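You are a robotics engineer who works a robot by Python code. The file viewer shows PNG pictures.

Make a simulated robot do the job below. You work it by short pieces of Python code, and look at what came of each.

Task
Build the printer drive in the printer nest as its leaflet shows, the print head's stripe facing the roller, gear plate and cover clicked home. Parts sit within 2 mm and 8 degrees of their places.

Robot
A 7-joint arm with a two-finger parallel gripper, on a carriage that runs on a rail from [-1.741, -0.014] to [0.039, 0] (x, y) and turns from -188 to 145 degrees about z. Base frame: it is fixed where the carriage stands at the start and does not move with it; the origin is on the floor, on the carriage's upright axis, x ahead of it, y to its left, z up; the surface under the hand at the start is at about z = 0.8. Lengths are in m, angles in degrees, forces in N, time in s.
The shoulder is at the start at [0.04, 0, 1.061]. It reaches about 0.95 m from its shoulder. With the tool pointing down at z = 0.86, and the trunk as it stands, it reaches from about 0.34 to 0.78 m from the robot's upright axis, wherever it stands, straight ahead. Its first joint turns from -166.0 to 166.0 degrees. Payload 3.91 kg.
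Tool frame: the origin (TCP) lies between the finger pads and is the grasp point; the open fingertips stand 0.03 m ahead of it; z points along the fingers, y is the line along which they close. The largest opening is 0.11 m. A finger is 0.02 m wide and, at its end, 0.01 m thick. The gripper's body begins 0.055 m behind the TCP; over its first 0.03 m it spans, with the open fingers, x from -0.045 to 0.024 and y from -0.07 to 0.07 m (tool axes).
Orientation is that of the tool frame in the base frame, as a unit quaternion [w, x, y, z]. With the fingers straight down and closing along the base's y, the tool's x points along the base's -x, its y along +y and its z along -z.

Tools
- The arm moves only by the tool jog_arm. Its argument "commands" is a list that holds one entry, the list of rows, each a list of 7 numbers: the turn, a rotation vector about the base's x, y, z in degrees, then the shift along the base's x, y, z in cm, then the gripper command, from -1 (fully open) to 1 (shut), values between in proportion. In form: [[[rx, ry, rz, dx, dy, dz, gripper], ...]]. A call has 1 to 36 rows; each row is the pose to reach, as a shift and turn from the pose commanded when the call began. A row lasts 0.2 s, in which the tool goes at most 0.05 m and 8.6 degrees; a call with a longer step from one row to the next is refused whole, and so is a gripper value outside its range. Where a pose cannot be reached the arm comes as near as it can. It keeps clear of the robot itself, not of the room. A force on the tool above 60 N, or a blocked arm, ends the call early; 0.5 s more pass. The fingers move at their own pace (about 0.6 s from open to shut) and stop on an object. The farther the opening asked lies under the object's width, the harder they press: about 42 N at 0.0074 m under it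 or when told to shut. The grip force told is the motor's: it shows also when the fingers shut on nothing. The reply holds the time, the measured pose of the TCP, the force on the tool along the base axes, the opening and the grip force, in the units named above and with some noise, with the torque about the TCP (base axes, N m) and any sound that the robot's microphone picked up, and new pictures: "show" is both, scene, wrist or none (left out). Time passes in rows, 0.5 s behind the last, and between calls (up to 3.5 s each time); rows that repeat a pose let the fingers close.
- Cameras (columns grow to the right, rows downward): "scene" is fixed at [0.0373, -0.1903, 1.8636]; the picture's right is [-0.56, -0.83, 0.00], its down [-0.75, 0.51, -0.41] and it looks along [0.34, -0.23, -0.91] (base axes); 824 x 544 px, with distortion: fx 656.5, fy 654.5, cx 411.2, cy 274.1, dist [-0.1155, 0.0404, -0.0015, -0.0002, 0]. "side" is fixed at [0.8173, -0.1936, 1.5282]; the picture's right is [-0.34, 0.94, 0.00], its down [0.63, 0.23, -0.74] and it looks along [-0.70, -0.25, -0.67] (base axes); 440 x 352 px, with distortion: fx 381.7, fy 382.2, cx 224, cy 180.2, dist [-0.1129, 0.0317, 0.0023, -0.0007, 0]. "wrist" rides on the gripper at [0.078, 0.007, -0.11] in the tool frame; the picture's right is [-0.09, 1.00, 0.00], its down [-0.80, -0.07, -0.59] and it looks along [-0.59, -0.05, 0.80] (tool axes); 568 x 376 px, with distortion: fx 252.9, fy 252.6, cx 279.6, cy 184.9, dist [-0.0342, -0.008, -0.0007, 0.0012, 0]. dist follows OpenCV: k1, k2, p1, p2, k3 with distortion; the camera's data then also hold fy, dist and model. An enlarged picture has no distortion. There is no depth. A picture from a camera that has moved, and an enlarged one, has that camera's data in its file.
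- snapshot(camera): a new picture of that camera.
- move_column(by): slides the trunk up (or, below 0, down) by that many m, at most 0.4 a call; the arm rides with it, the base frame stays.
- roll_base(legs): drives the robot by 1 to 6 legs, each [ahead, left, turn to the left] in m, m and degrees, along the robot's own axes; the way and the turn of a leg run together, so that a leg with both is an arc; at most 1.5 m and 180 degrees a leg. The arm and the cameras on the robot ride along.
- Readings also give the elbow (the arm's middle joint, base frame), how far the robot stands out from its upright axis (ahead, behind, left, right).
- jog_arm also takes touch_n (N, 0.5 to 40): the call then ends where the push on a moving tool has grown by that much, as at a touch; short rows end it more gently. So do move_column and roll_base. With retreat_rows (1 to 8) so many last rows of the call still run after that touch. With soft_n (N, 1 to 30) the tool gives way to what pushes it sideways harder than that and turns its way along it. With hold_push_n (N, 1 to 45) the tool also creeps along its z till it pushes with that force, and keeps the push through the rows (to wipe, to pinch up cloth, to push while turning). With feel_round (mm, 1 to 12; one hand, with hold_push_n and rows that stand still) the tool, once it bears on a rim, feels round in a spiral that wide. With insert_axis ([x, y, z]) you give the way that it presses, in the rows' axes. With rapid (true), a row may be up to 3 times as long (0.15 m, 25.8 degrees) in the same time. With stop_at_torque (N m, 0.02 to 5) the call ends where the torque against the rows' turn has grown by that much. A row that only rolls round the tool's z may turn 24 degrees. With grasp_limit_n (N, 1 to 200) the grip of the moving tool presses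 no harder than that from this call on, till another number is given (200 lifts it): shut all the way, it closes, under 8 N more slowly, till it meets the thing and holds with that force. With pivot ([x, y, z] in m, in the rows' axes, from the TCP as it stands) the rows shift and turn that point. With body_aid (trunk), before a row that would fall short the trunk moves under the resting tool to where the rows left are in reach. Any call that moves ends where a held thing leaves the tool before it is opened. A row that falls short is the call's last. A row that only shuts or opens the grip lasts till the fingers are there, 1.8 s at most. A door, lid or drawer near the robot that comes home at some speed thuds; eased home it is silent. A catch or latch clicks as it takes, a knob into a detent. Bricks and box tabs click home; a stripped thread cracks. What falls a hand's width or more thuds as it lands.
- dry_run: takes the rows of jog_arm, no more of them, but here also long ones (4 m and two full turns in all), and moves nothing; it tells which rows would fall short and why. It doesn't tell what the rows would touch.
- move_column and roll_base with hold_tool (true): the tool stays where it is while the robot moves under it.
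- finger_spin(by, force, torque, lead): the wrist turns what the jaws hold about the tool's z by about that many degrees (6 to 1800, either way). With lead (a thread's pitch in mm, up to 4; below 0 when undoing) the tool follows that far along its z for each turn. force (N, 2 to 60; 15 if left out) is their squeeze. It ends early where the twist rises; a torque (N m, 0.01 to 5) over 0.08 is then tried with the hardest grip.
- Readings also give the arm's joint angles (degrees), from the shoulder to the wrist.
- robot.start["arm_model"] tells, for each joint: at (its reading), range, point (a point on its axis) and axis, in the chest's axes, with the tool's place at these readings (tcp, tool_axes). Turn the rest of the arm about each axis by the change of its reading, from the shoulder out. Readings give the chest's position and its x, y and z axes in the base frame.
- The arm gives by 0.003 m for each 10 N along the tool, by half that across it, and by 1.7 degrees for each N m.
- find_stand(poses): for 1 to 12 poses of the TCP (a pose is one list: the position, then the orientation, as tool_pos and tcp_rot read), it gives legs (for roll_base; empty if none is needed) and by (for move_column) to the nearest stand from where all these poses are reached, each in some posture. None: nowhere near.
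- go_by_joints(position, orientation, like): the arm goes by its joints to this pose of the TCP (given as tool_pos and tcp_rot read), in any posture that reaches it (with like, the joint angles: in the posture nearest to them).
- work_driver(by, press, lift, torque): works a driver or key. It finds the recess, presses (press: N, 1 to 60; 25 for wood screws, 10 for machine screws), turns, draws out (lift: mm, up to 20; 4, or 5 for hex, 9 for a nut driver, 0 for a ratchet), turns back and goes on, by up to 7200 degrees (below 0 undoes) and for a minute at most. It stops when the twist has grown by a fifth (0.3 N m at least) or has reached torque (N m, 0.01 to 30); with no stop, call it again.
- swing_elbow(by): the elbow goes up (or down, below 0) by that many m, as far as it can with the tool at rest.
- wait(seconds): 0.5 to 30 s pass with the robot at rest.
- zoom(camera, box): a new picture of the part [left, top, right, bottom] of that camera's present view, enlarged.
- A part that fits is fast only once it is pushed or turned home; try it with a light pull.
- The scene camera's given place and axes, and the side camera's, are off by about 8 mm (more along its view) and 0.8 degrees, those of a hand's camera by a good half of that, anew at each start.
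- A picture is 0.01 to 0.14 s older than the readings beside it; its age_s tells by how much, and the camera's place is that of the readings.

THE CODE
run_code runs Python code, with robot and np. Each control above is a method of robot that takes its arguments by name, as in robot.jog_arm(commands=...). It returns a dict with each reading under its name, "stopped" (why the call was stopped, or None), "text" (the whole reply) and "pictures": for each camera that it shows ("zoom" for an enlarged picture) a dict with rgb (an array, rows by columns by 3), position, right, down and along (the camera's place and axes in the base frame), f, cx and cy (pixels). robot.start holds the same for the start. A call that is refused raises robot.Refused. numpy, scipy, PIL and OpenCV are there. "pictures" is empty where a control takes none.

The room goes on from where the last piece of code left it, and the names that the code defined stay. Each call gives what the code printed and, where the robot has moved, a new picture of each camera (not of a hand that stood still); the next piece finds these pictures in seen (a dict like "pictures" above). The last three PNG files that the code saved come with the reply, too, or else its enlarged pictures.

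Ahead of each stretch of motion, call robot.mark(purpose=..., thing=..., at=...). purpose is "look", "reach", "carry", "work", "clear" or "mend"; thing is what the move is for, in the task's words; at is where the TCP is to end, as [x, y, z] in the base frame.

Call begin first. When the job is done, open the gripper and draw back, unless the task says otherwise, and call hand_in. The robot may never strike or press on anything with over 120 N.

Request:
begin()

```text
The code runs in /workdir/runs/start0.
time: 0.0
tool_pos: [-0.2269, -0.3324, 1.0609]
tcp_rot: [0.0, 0.0, 1.0, 0.0]
wrist_force: [-0.7, 0.9, 0.1]
torque: [0.01, -0.03, 0.01]
width: 0.1103
gripper_force: 0.1
joint angles: [124.4, 9.8, -4.7, 112.8, 0.9, 57.4, -129.5]
elbow: [-0.0212, -0.0808, 1.4305]
trunk travel left (down, up): [-0.506, 0.084]
robot x, y, heading: [-0.0035, -0.0026, 0.2]
stands out: [0.25, 1.952, 0.221, 0.403]
chest position: [-0.0, -0.0004, 1.0606]
chest axes: [[1.0, 0.0, 0.0], [0.0, 1.0, 0.0], [0.0, 0.0, 1.0]]
at 0 s; pictures: scene, wrist, side
```

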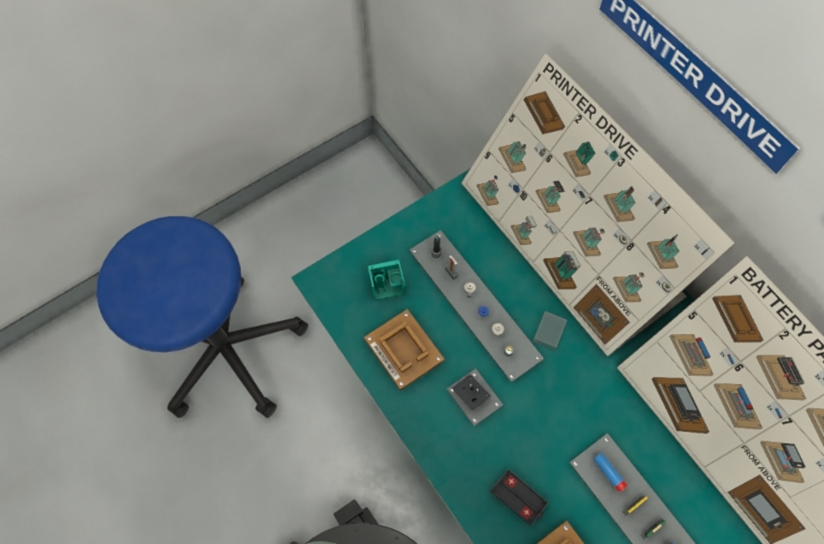

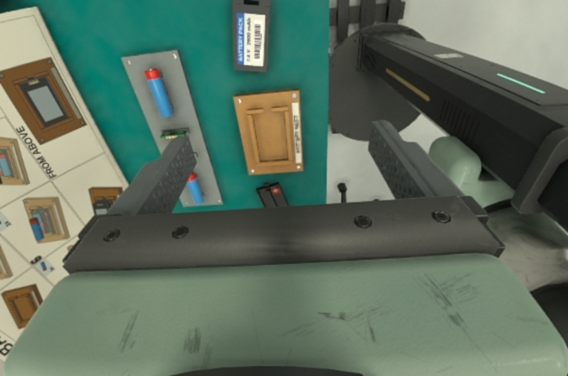

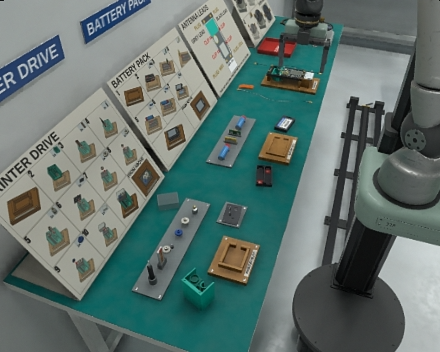

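```python
from PIL import Image
import json
print(robot.start.keys())
print(robot.start['arm_model'])
def save(p,name):
    Image.fromarray(np.asarray(p['rgb']).astype(np.uint8)).save(name)
r=robot.zoom(camera='scene',box=[455,45,745,365]); print(r['text']); p=r['pictures']['zoom']; print({k:v for k,v in p.items() if k!='rgb'},p['rgb'].shape); save(p,'a.png')
r=robot.zoom(camera='scene',box=[350,220,580,435]); save(r['pictures']['zoom'],'b.png')
r=robot.zoom(camera='side',box=[0,85,175,305]); save(r['pictures']['zoom'],'c.png')
```

```text
dict_keys(['stopped', 'text', 'time', 'tool_pos', 'tcp_rot', 'wrist_force', 'torque', 'width', 'gripper_force', 'joint angles', 'elbow', 'trunk travel left (down, up)', 'robot x, y, heading', 'stands out', 'chest position', 'chest axes', 'pictures', 'arm_model'])
{'at': [124.41, 9.83, -4.65, 112.79, 0.94, 57.42, -129.49], 'range': [[-164.0, 164.0], [-84.0, 118.0], [-147.0, 147.0], [2.0, 147.0], [-164.0, 164.0], [-115.0, 115.0], [-172.0, 172.0]], 'point': [[0.04, 0.0, -0.16], [0.04, 0.0, 0.0], [0.029, -0.0161, 0.1123], [-0.0202, -0.0824, 0.368], [-0.0944, -0.1734, 0.3378], [-0.2256, -0.3326, 0.206], [-0.2256, -0.3326, 0.136]], 'axis': [[0.0, 0.0, -1.0], [0.8251, -0.5651, 0.0], [-0.0964, -0.1408, 0.9853], [0.7772, -0.6291, -0.0138], [-0.536, -0.6502, -0.5385], [0.7717, -0.636, 0.0], [-0.0001, -0.0001, -1.0]], 'slides': [False, False, False, False, False, False, False], 'tcp': [-0.2256, -0.3326, 0.001], 'tool_axes': [[-1.0, 0.0002, 0.0001], [0.0002, 1.0, -0.0001], [-0.0001, -0.0001, -1.0]]}
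1.63 times; it has an f, cx and cy of its own
{'position': array([ 0.0373, -0.1903,  1.8636]), 'right': array([-0.5645, -0.8255,  0.    ]), 'down': array([-0.7526,  0.5146, -0.4108]), 'along': array([ 0.3391, -0.2319, -0.9117]), 'f': 1069.3, 'cx': 103.3, 'cy': 389.1, 'age_s': 0.041} (543, 824, 3)
at 0 s; pictures: a.png, b.png, c.png
```

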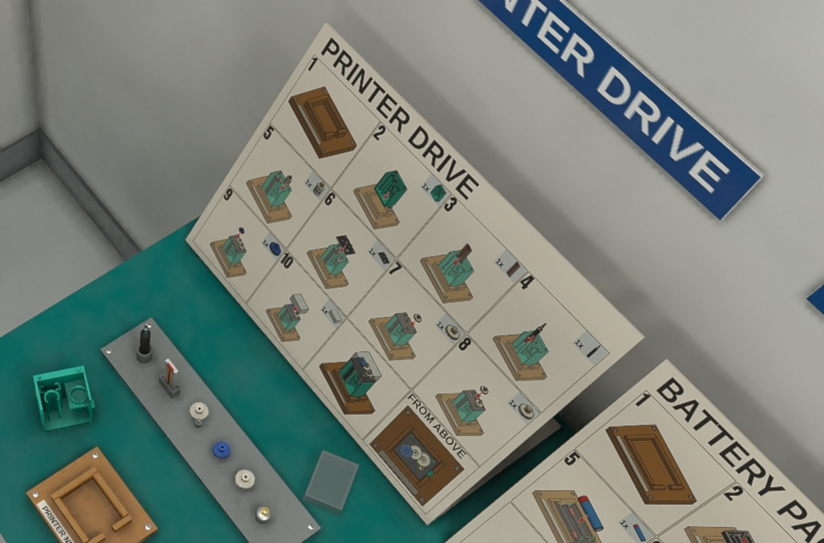

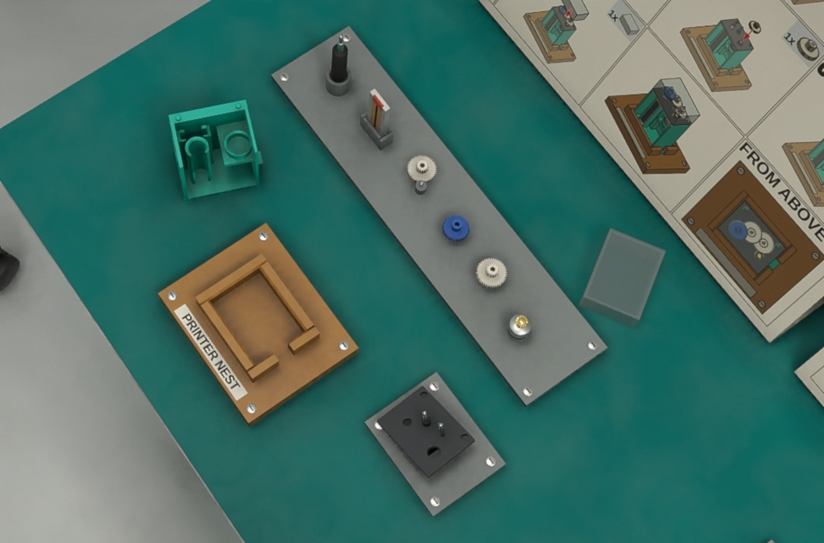

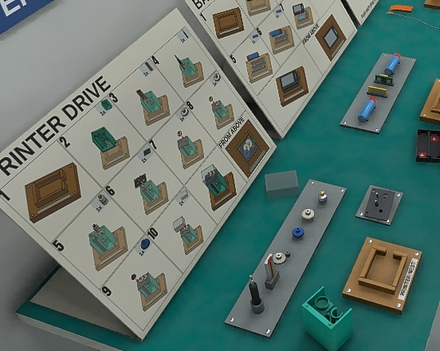

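```python
import cv2
def camK(p): 
    return np.array([[p['f'],0,p['cx']],[0,p.get('fy',p['f']) or p['f'],p['cy']],[0,0,1.]])
def camR(p):
    R=np.array([p['right'],p['down'],p['along']],float)
    u,_,vt=np.linalg.svd(R); return u@vt
def proj(p,P):
    P=np.atleast_2d(P); X=(P-p['position'])@camR(p).T
    x=X[:,:2]/X[:,2:]
    if p.get('dist') is not None:
        k1,k2,p1,p2,k3=p['dist']; r2=(x**2).sum(1)
        a=1+k1*r2+k2*r2**2+k3*r2**3
        x=np.c_[x[:,0]*a+2*p1*x[:,0]*x[:,1]+p2*(r2+2*x[:,0]**2), x[:,1]*a+p1*(r2+2*x[:,1]**2)+2*p2*x[:,0]*x[:,1]]
    K=camK(p)
    return x*[K[0,0],K[1,1]]+K[:2,2]
def ray(p,uv):
    K=camK(p)
    if p.get('dist') is not None:
        x=cv2.undistortPoints(np.array([[uv]],float),K,np.array(p['dist'],float))[0,0]
    else: x=(np.array(uv,float)-K[:2,2])/[K[0,0],K[1,1]]
    d=camR(p).T@np.array([x[0],x[1],1]); return d/np.linalg.norm(d)
def onz(p,uv,z):
    d=ray(p,uv); return p['position']+d*(z-p['position'][2])/d[2]
def tri(obs):
    A=np.zeros((3,3));b=np.zeros(3)
    for p,uv in obs:
        d=ray(p,uv);M=np.eye(3)-np.outer(d,d);A+=M;b+=M@p['position']
    X=np.linalg.solve(A,b)
    return X,[np.linalg.norm(np.cross(X-p['position'],ray(p,uv))) for p,uv in obs]
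def zoomc(cam,u,v,k=6):
    W,H={'scene':(824,544),'side':(440,352),'wrist':(568,376)}[cam]
    w,h=W/k,H/k
    l=min(max(u-w/2,0),W-w);t=min(max(v-h/2,0),H-h)
    return robot.zoom(camera=cam,box=[int(round(l)),int(round(t)),int(round(l+w)),int(round(t+h))])['pictures']['zoom']
S0=robot.start['pictures']
for k in S0: print(k,{a:b for a,b in S0[k].items() if a!='rgb'})
tiles=[]
for v in range(80,380,70):
    for u in range(510,760,100):
        tiles.append(zoomc('scene',u,v))
sc=S0['scene']
corn=[(546,54),(734,243),(608,356),(462,181)]
ds=np.array([camR(sc)@ray(sc,c) for c in corn]); ds=ds[:,:2]/ds[:,2:]
W,H=2000,1600
Hm=cv2.getPerspectiveTransform(np.float32([[0,0],[W,0],[W,H],[0,H]]),np.float32(ds))
acc=np.zeros((H,W,3));wt=np.zeros((H,W,1))
for t in tiles:
    M=camK(t)@Hm
    im=cv2.warpPerspective(t['rgb'].astype(np.float32),M,(W,H),flags=cv2.INTER_CUBIC|cv2.WARP_INVERSE_MAP)
    m=np.zeros(t['rgb'].shape[:2],np.float32);m[4:-4,4:-4]=1
    m=cv2.warpPerspective(m,M,(W,H),flags=cv2.INTER_NEAREST|cv2.WARP_INVERSE_MAP)[...,None]
    acc+=im*m;wt+=m
leaf=np.clip(acc/np.maximum(wt,1)*1.25,0,255).astype(np.uint8)
Image.fromarray(leaf).save('leaf.png')
```

```text
scene {'position': array([ 0.0373, -0.1903,  1.8636]), 'right': array([-0.5645, -0.8255,  0.    ]), 'down': array([-0.7526,  0.5146, -0.4108]), 'along': array([ 0.3391, -0.2319, -0.9117]), 'f': 656.5, 'cx': 411.2, 'cy': 274.1, 'fy': 654.5, 'dist': array([-0.1155,  0.0404, -0.0015, -0.0002,  0.    ]), 'model': 'radial', 'age_s': 0.041}
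wrist {'position': array([-0.3057, -0.3257,  1.1724]), 'right': array([ 0.0875,  0.9961, -0.0011]), 'down': array([ 0.8009, -0.0697,  0.5946]), 'along': array([ 0.5923, -0.0529, -0.8039]), 'f': 252.9, 'cx': 279.6, 'cy': 184.9, 'fy': 252.6, 'dist': array([-0.0342, -0.008 , -0.0007,  0.0012,  0.    ]), 'model': 'radial', 'age_s': 0.025}
side {'position': array([ 0.8173, -0.1936,  1.5282]), 'right': array([-0.3384,  0.941 ,  0.    ]), 'down': array([ 0.6293,  0.2263, -0.7435]), 'along': array([-0.6996, -0.2516, -0.6688]), 'f': 381.7, 'cx': 224.0, 'cy': 180.2, 'fy': 382.2, 'dist': array([-0.1129,  0.0317,  0.0023, -0.0007,  0.    ]), 'model': 'radial', 'age_s': 0.082}
at 0 s; pictures: leaf.png
```

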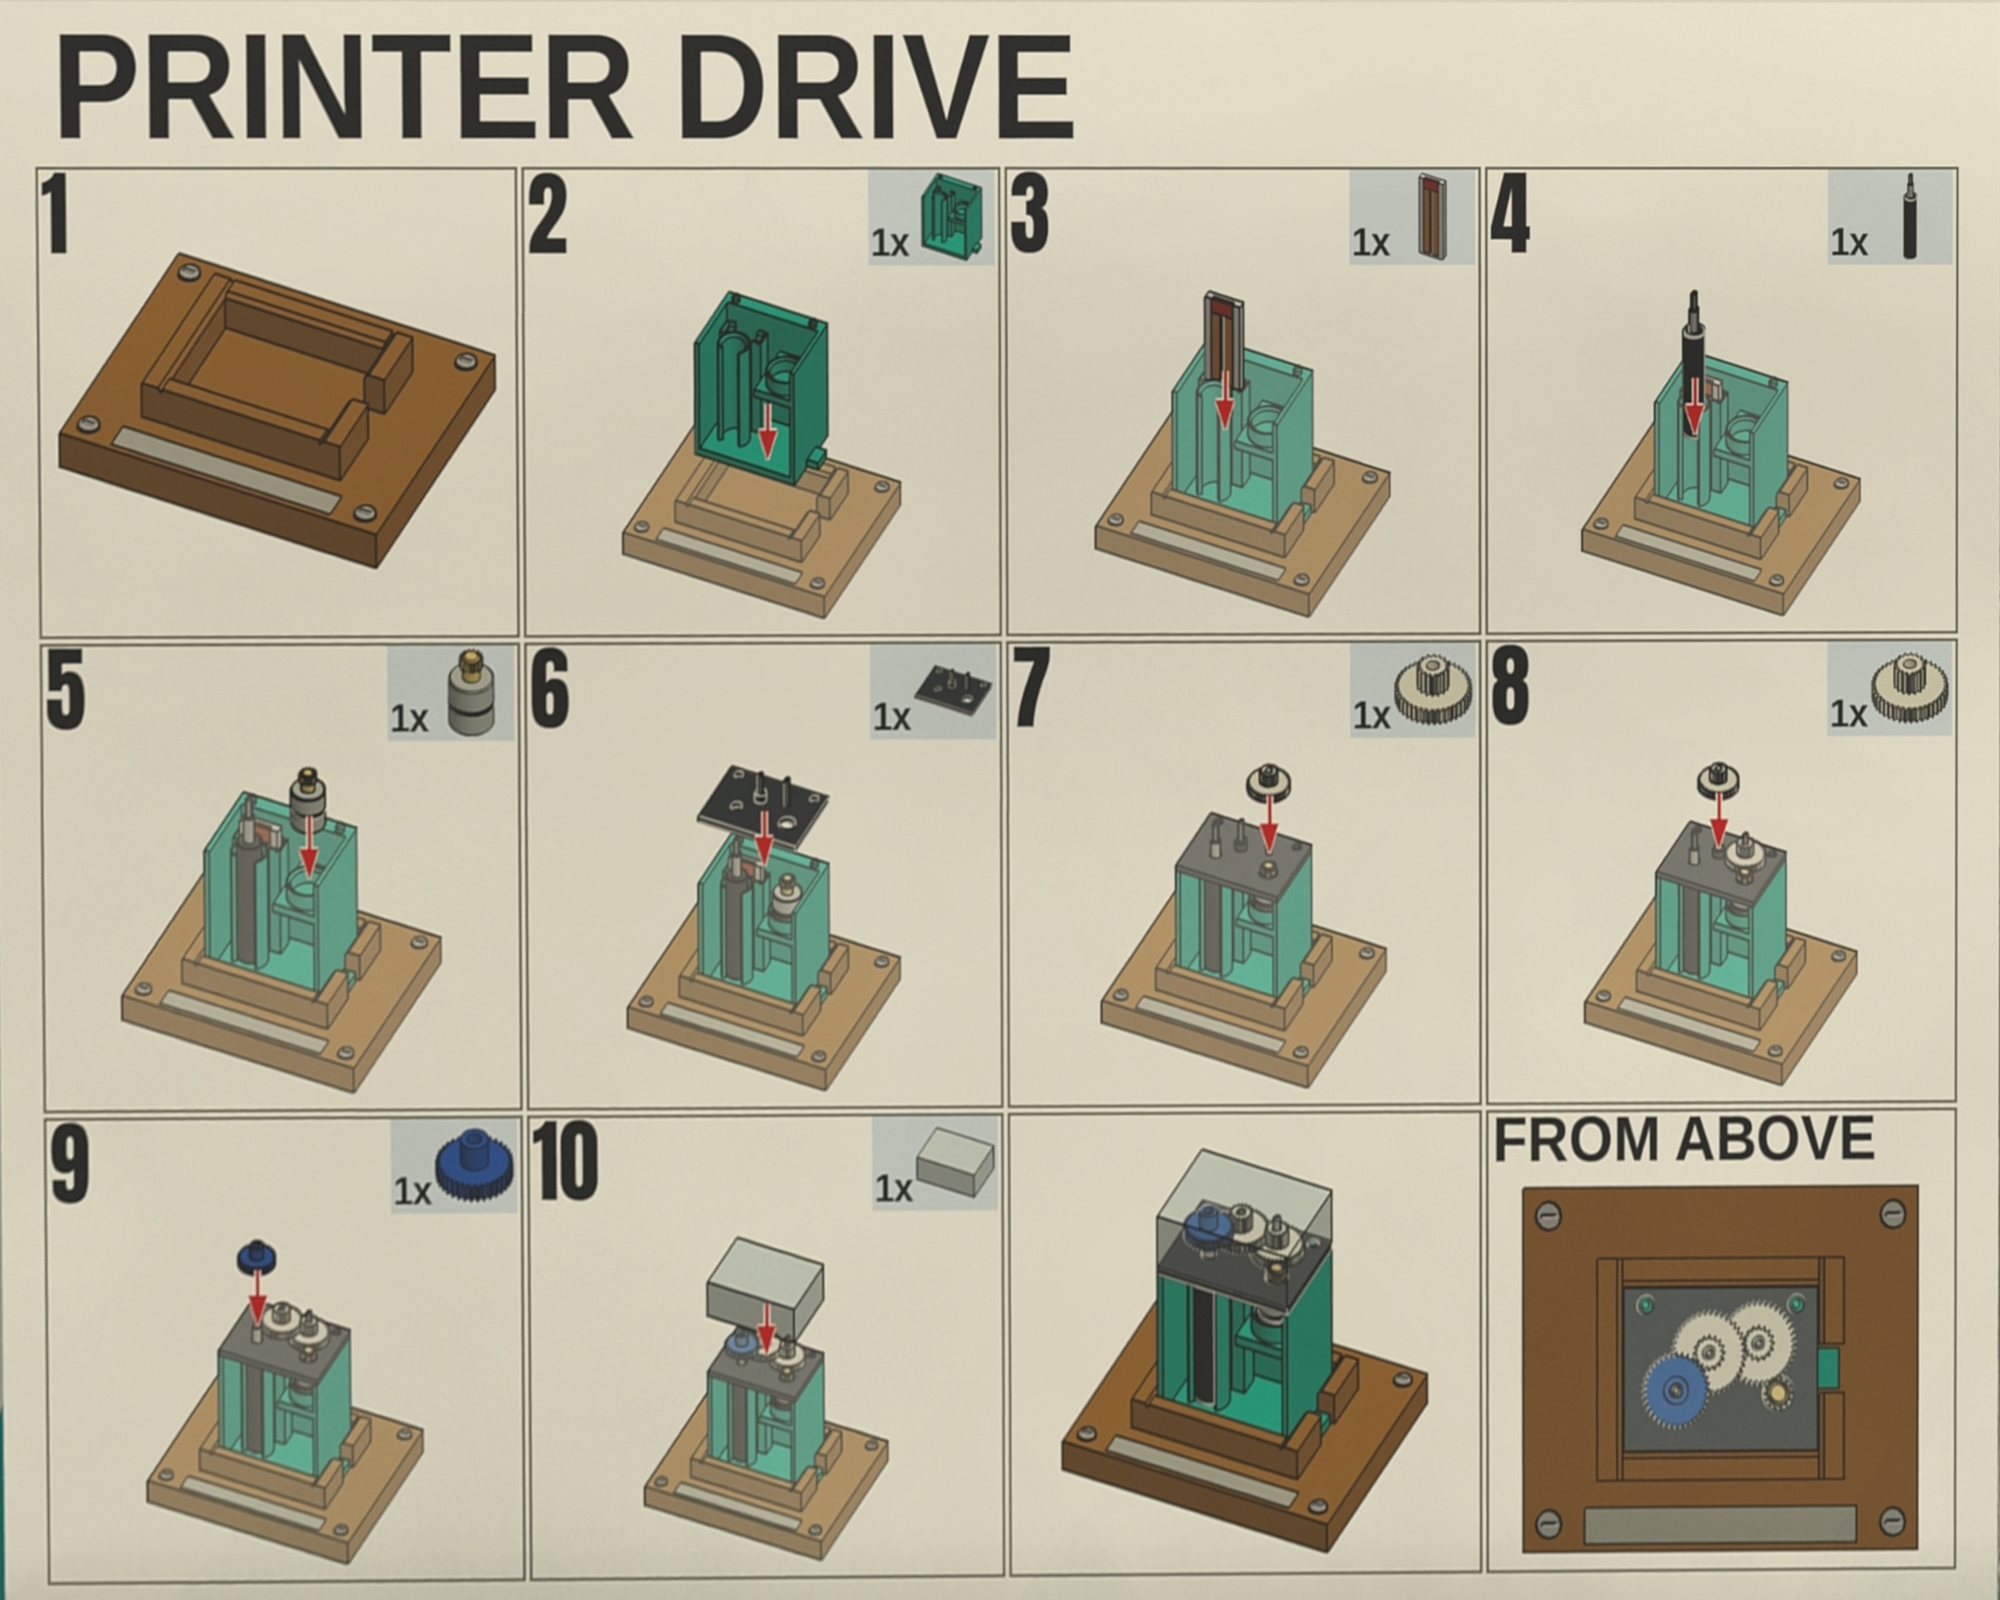

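```python
def up(p,name,k=2,box=None,gain=1.0,gamma=1.0):
    im=p['rgb'] if isinstance(p,dict) else p
    if box: im=im[box[1]:box[3],box[0]:box[2]]
    im=cv2.resize(im.astype(np.float32),None,fx=k,fy=k,interpolation=cv2.INTER_CUBIC)
    im=255*(np.clip(im*gain,0,255)/255)**gamma
    Image.fromarray(im.astype(np.uint8)).save(name)
def zavg(cam,u,v,k=6,n=4):
    ps=[zoomc(cam,u,v,k) for _ in range(n)]
    p=dict(ps[0]); p['rgb']=np.mean([q['rgb'].astype(np.float32) for q in ps],0)
    if cam=='wrist':
        for key in ('position','right','down','along'): p[key]=np.mean([q[key] for q in ps],0)
    return p
Z={}
Z['s_frame']=zavg('scene',415,268); up(Z['s_frame'],'a.png')
Z['s_gears']=zavg('scene',505,322); up(Z['s_gears'],'b.png')
Z['s_plate']=zavg('scene',480,392); up(Z['s_plate'],'c.png')
Z['s_nest']=zavg('scene',405,349)
```

```text
at 0 s; pictures: a.png, b.png, c.png
```

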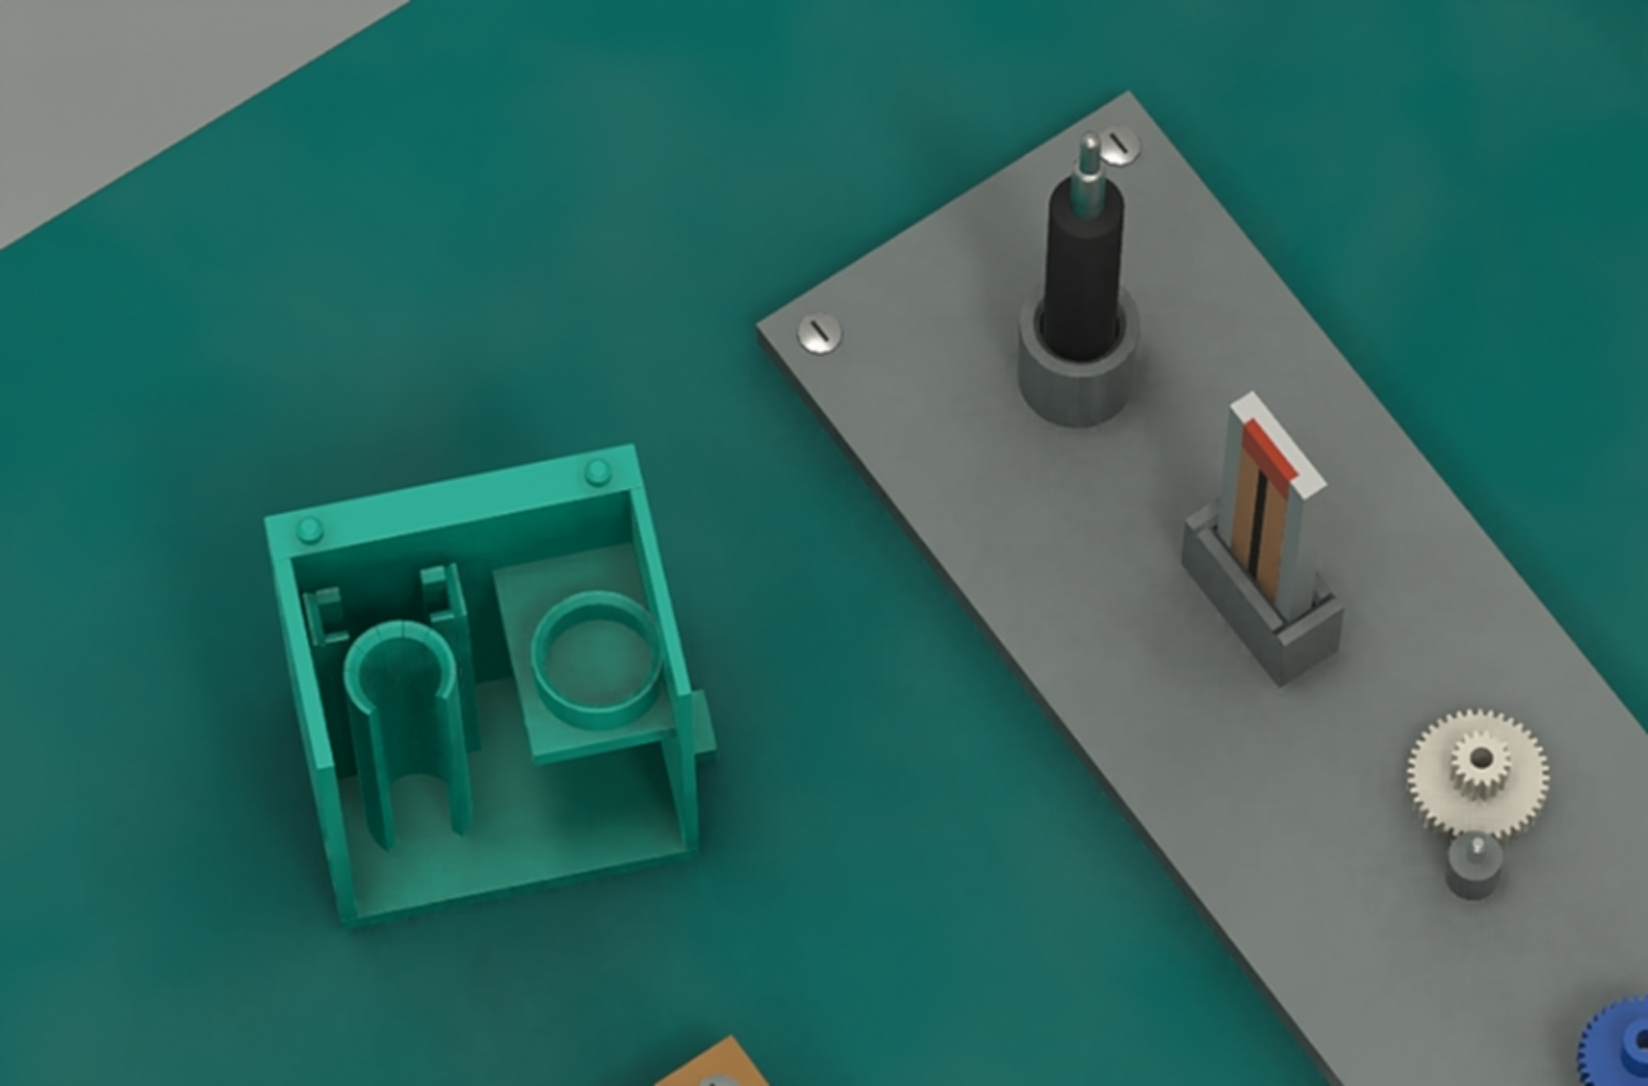

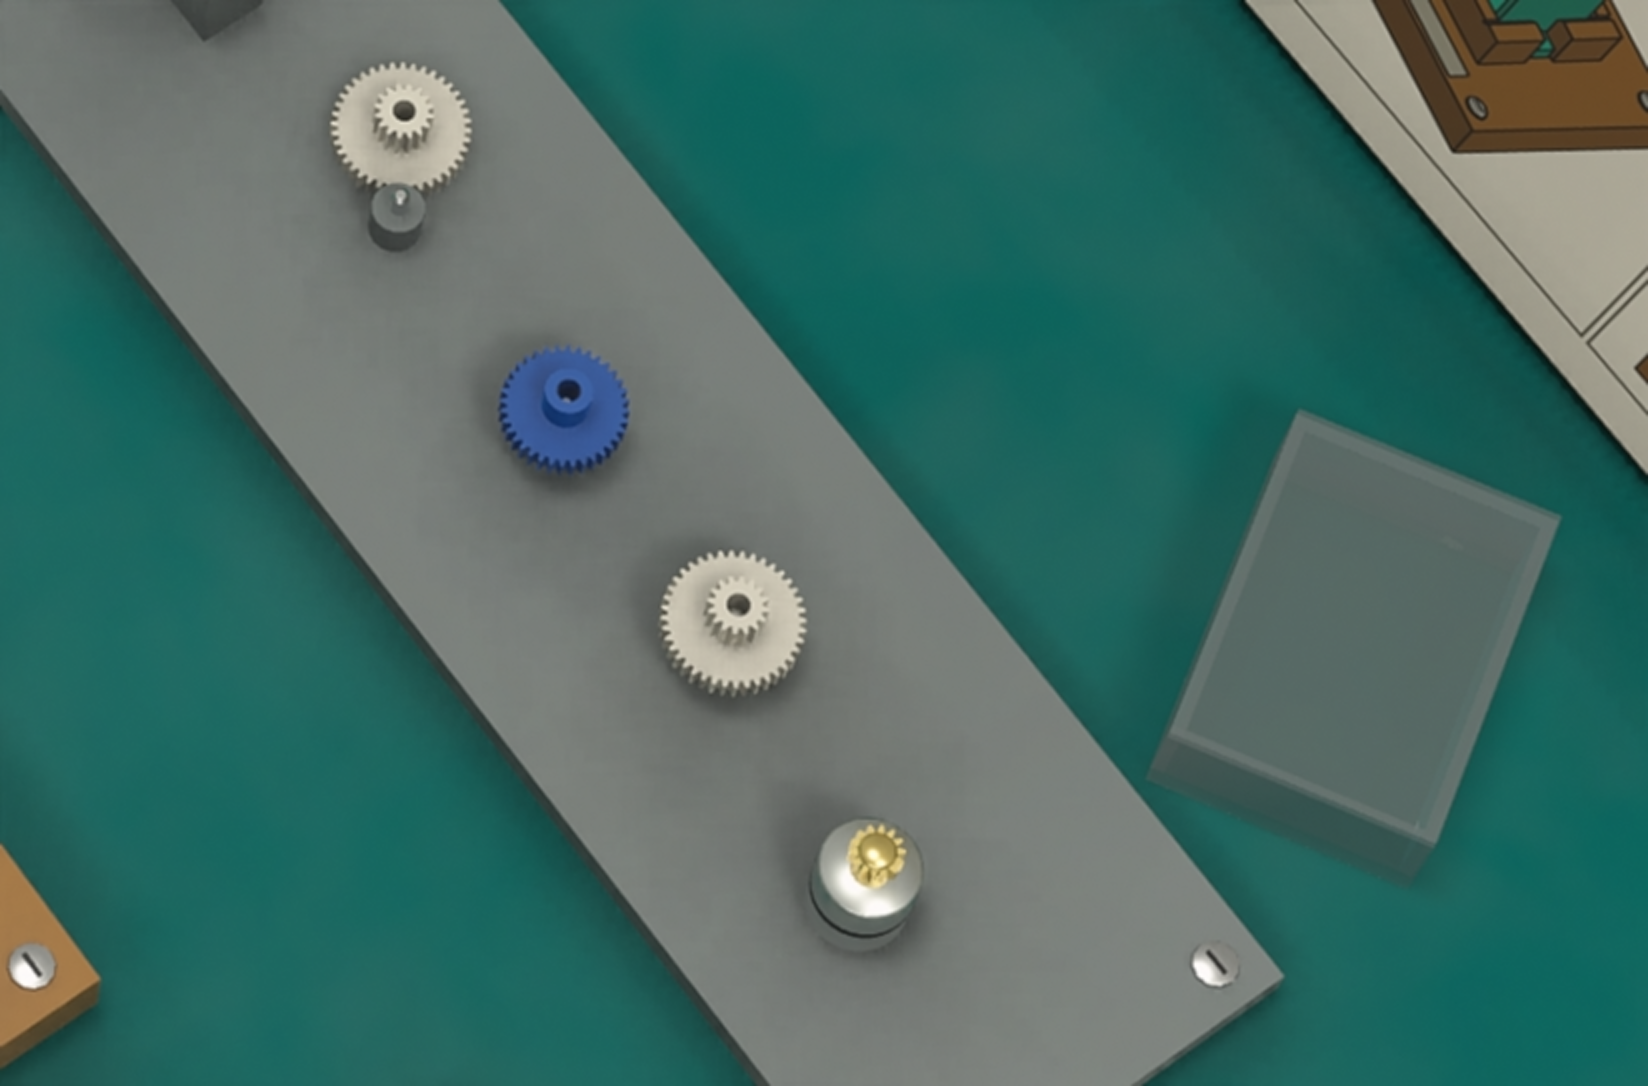

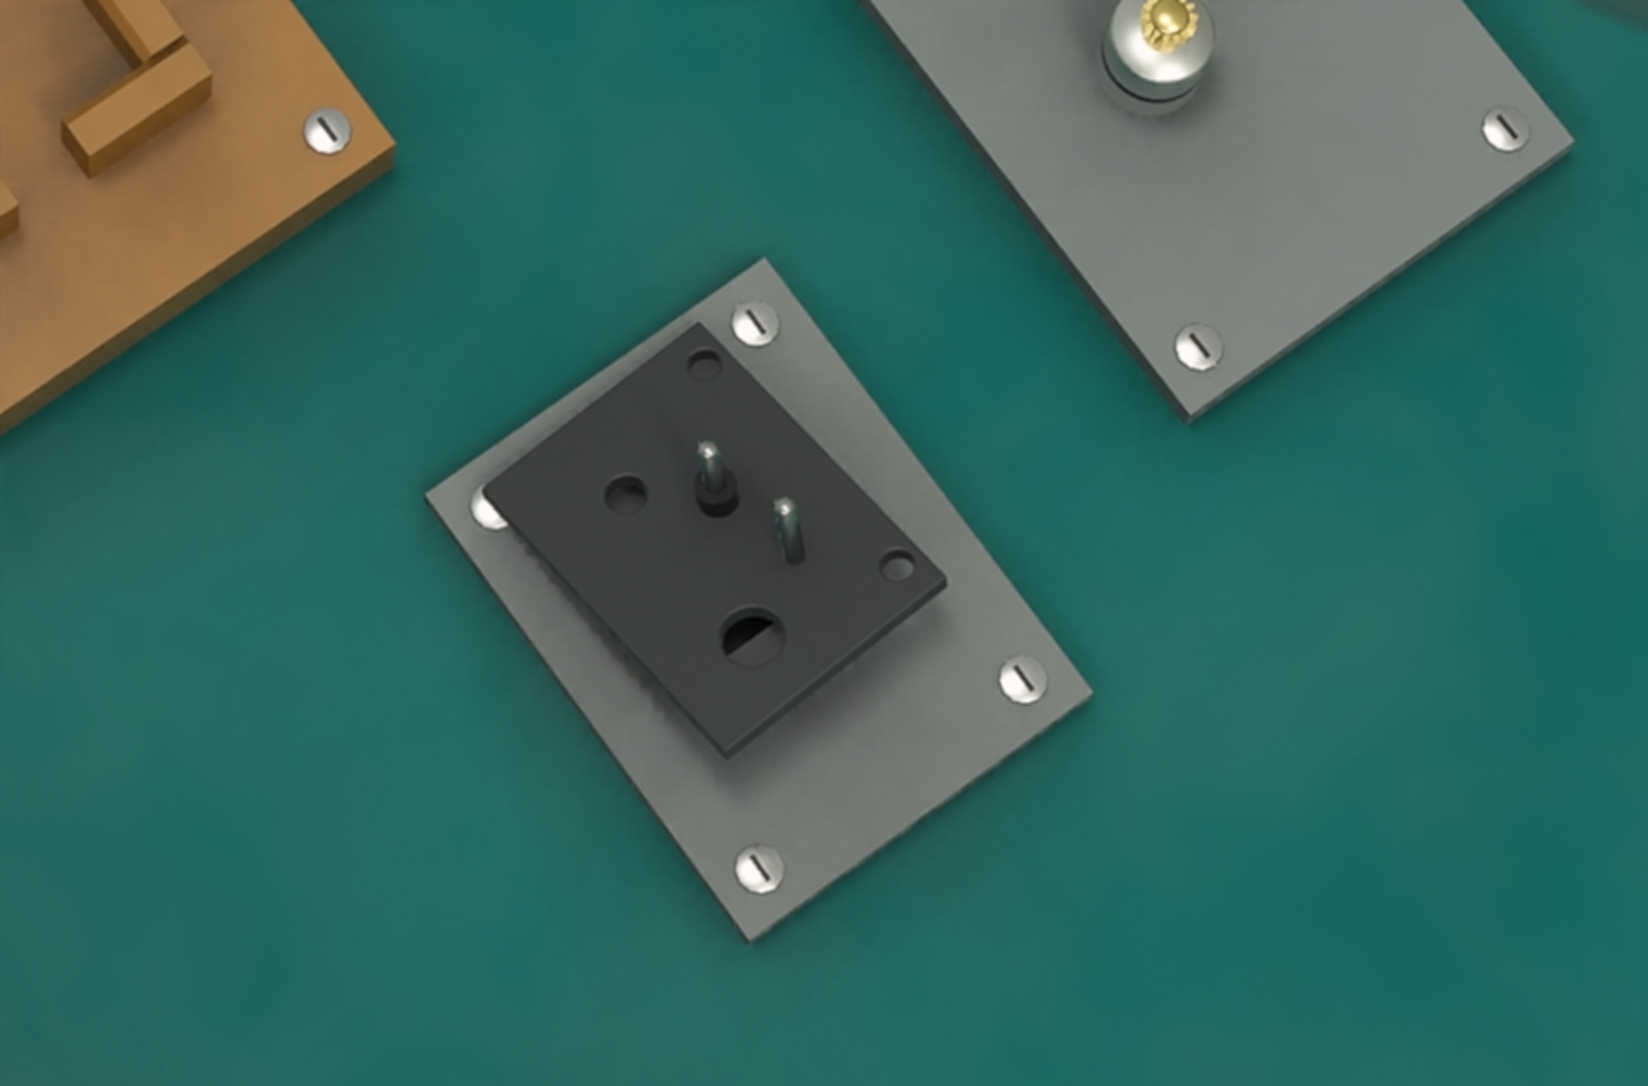

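```python
Z['d_frame']=zavg('side',198,288); Z['d_roller']=zavg('side',160,272);Z['d_gears']=zavg('side',180,217);Z['d_plate']=zavg('side',232,215);Z['d_nest']=zavg('side',234,259)
def grid(ps,cols):
    ims=[p['rgb'] if isinstance(p,dict) else p for p in ps]
    h=max(i.shape[0] for i in ims);w=max(i.shape[1] for i in ims)
    rows=(len(ims)+cols-1)//cols
    out=np.zeros((rows*h,cols*w,3),np.float32)
    for j,i in enumerate(ims): out[(j//cols)*h:(j//cols)*h+i.shape[0],(j%cols)*w:(j%cols)*w+i.shape[1]]=i
    return out
print({k:(v['rgb'].shape,v['f']) for k,v in Z.items()})
up(grid([Z['d_frame'],Z['d_roller'],Z['d_gears'],Z['d_plate']],2),'a.png')
up(Z['d_nest'],'b.png',3); up(Z['s_nest'],'c.png')
```

```text
{'s_frame': ((543, 824, 3), 3911.5), 's_gears': ((543, 824, 3), 3873.1), 's_plate': ((543, 824, 3), 3860.0), 's_nest': ((543, 824, 3), 3897.0), 'd_frame': ((351, 440, 3), 2237.1), 'd_roller': ((351, 440, 3), 2221.5), 'd_gears': ((351, 440, 3), 2252.8), 'd_plate': ((351, 440, 3), 2260.7), 'd_nest': ((351, 440, 3), 2247.5)}
at 0 s; pictures: a.png, b.png, c.png
```

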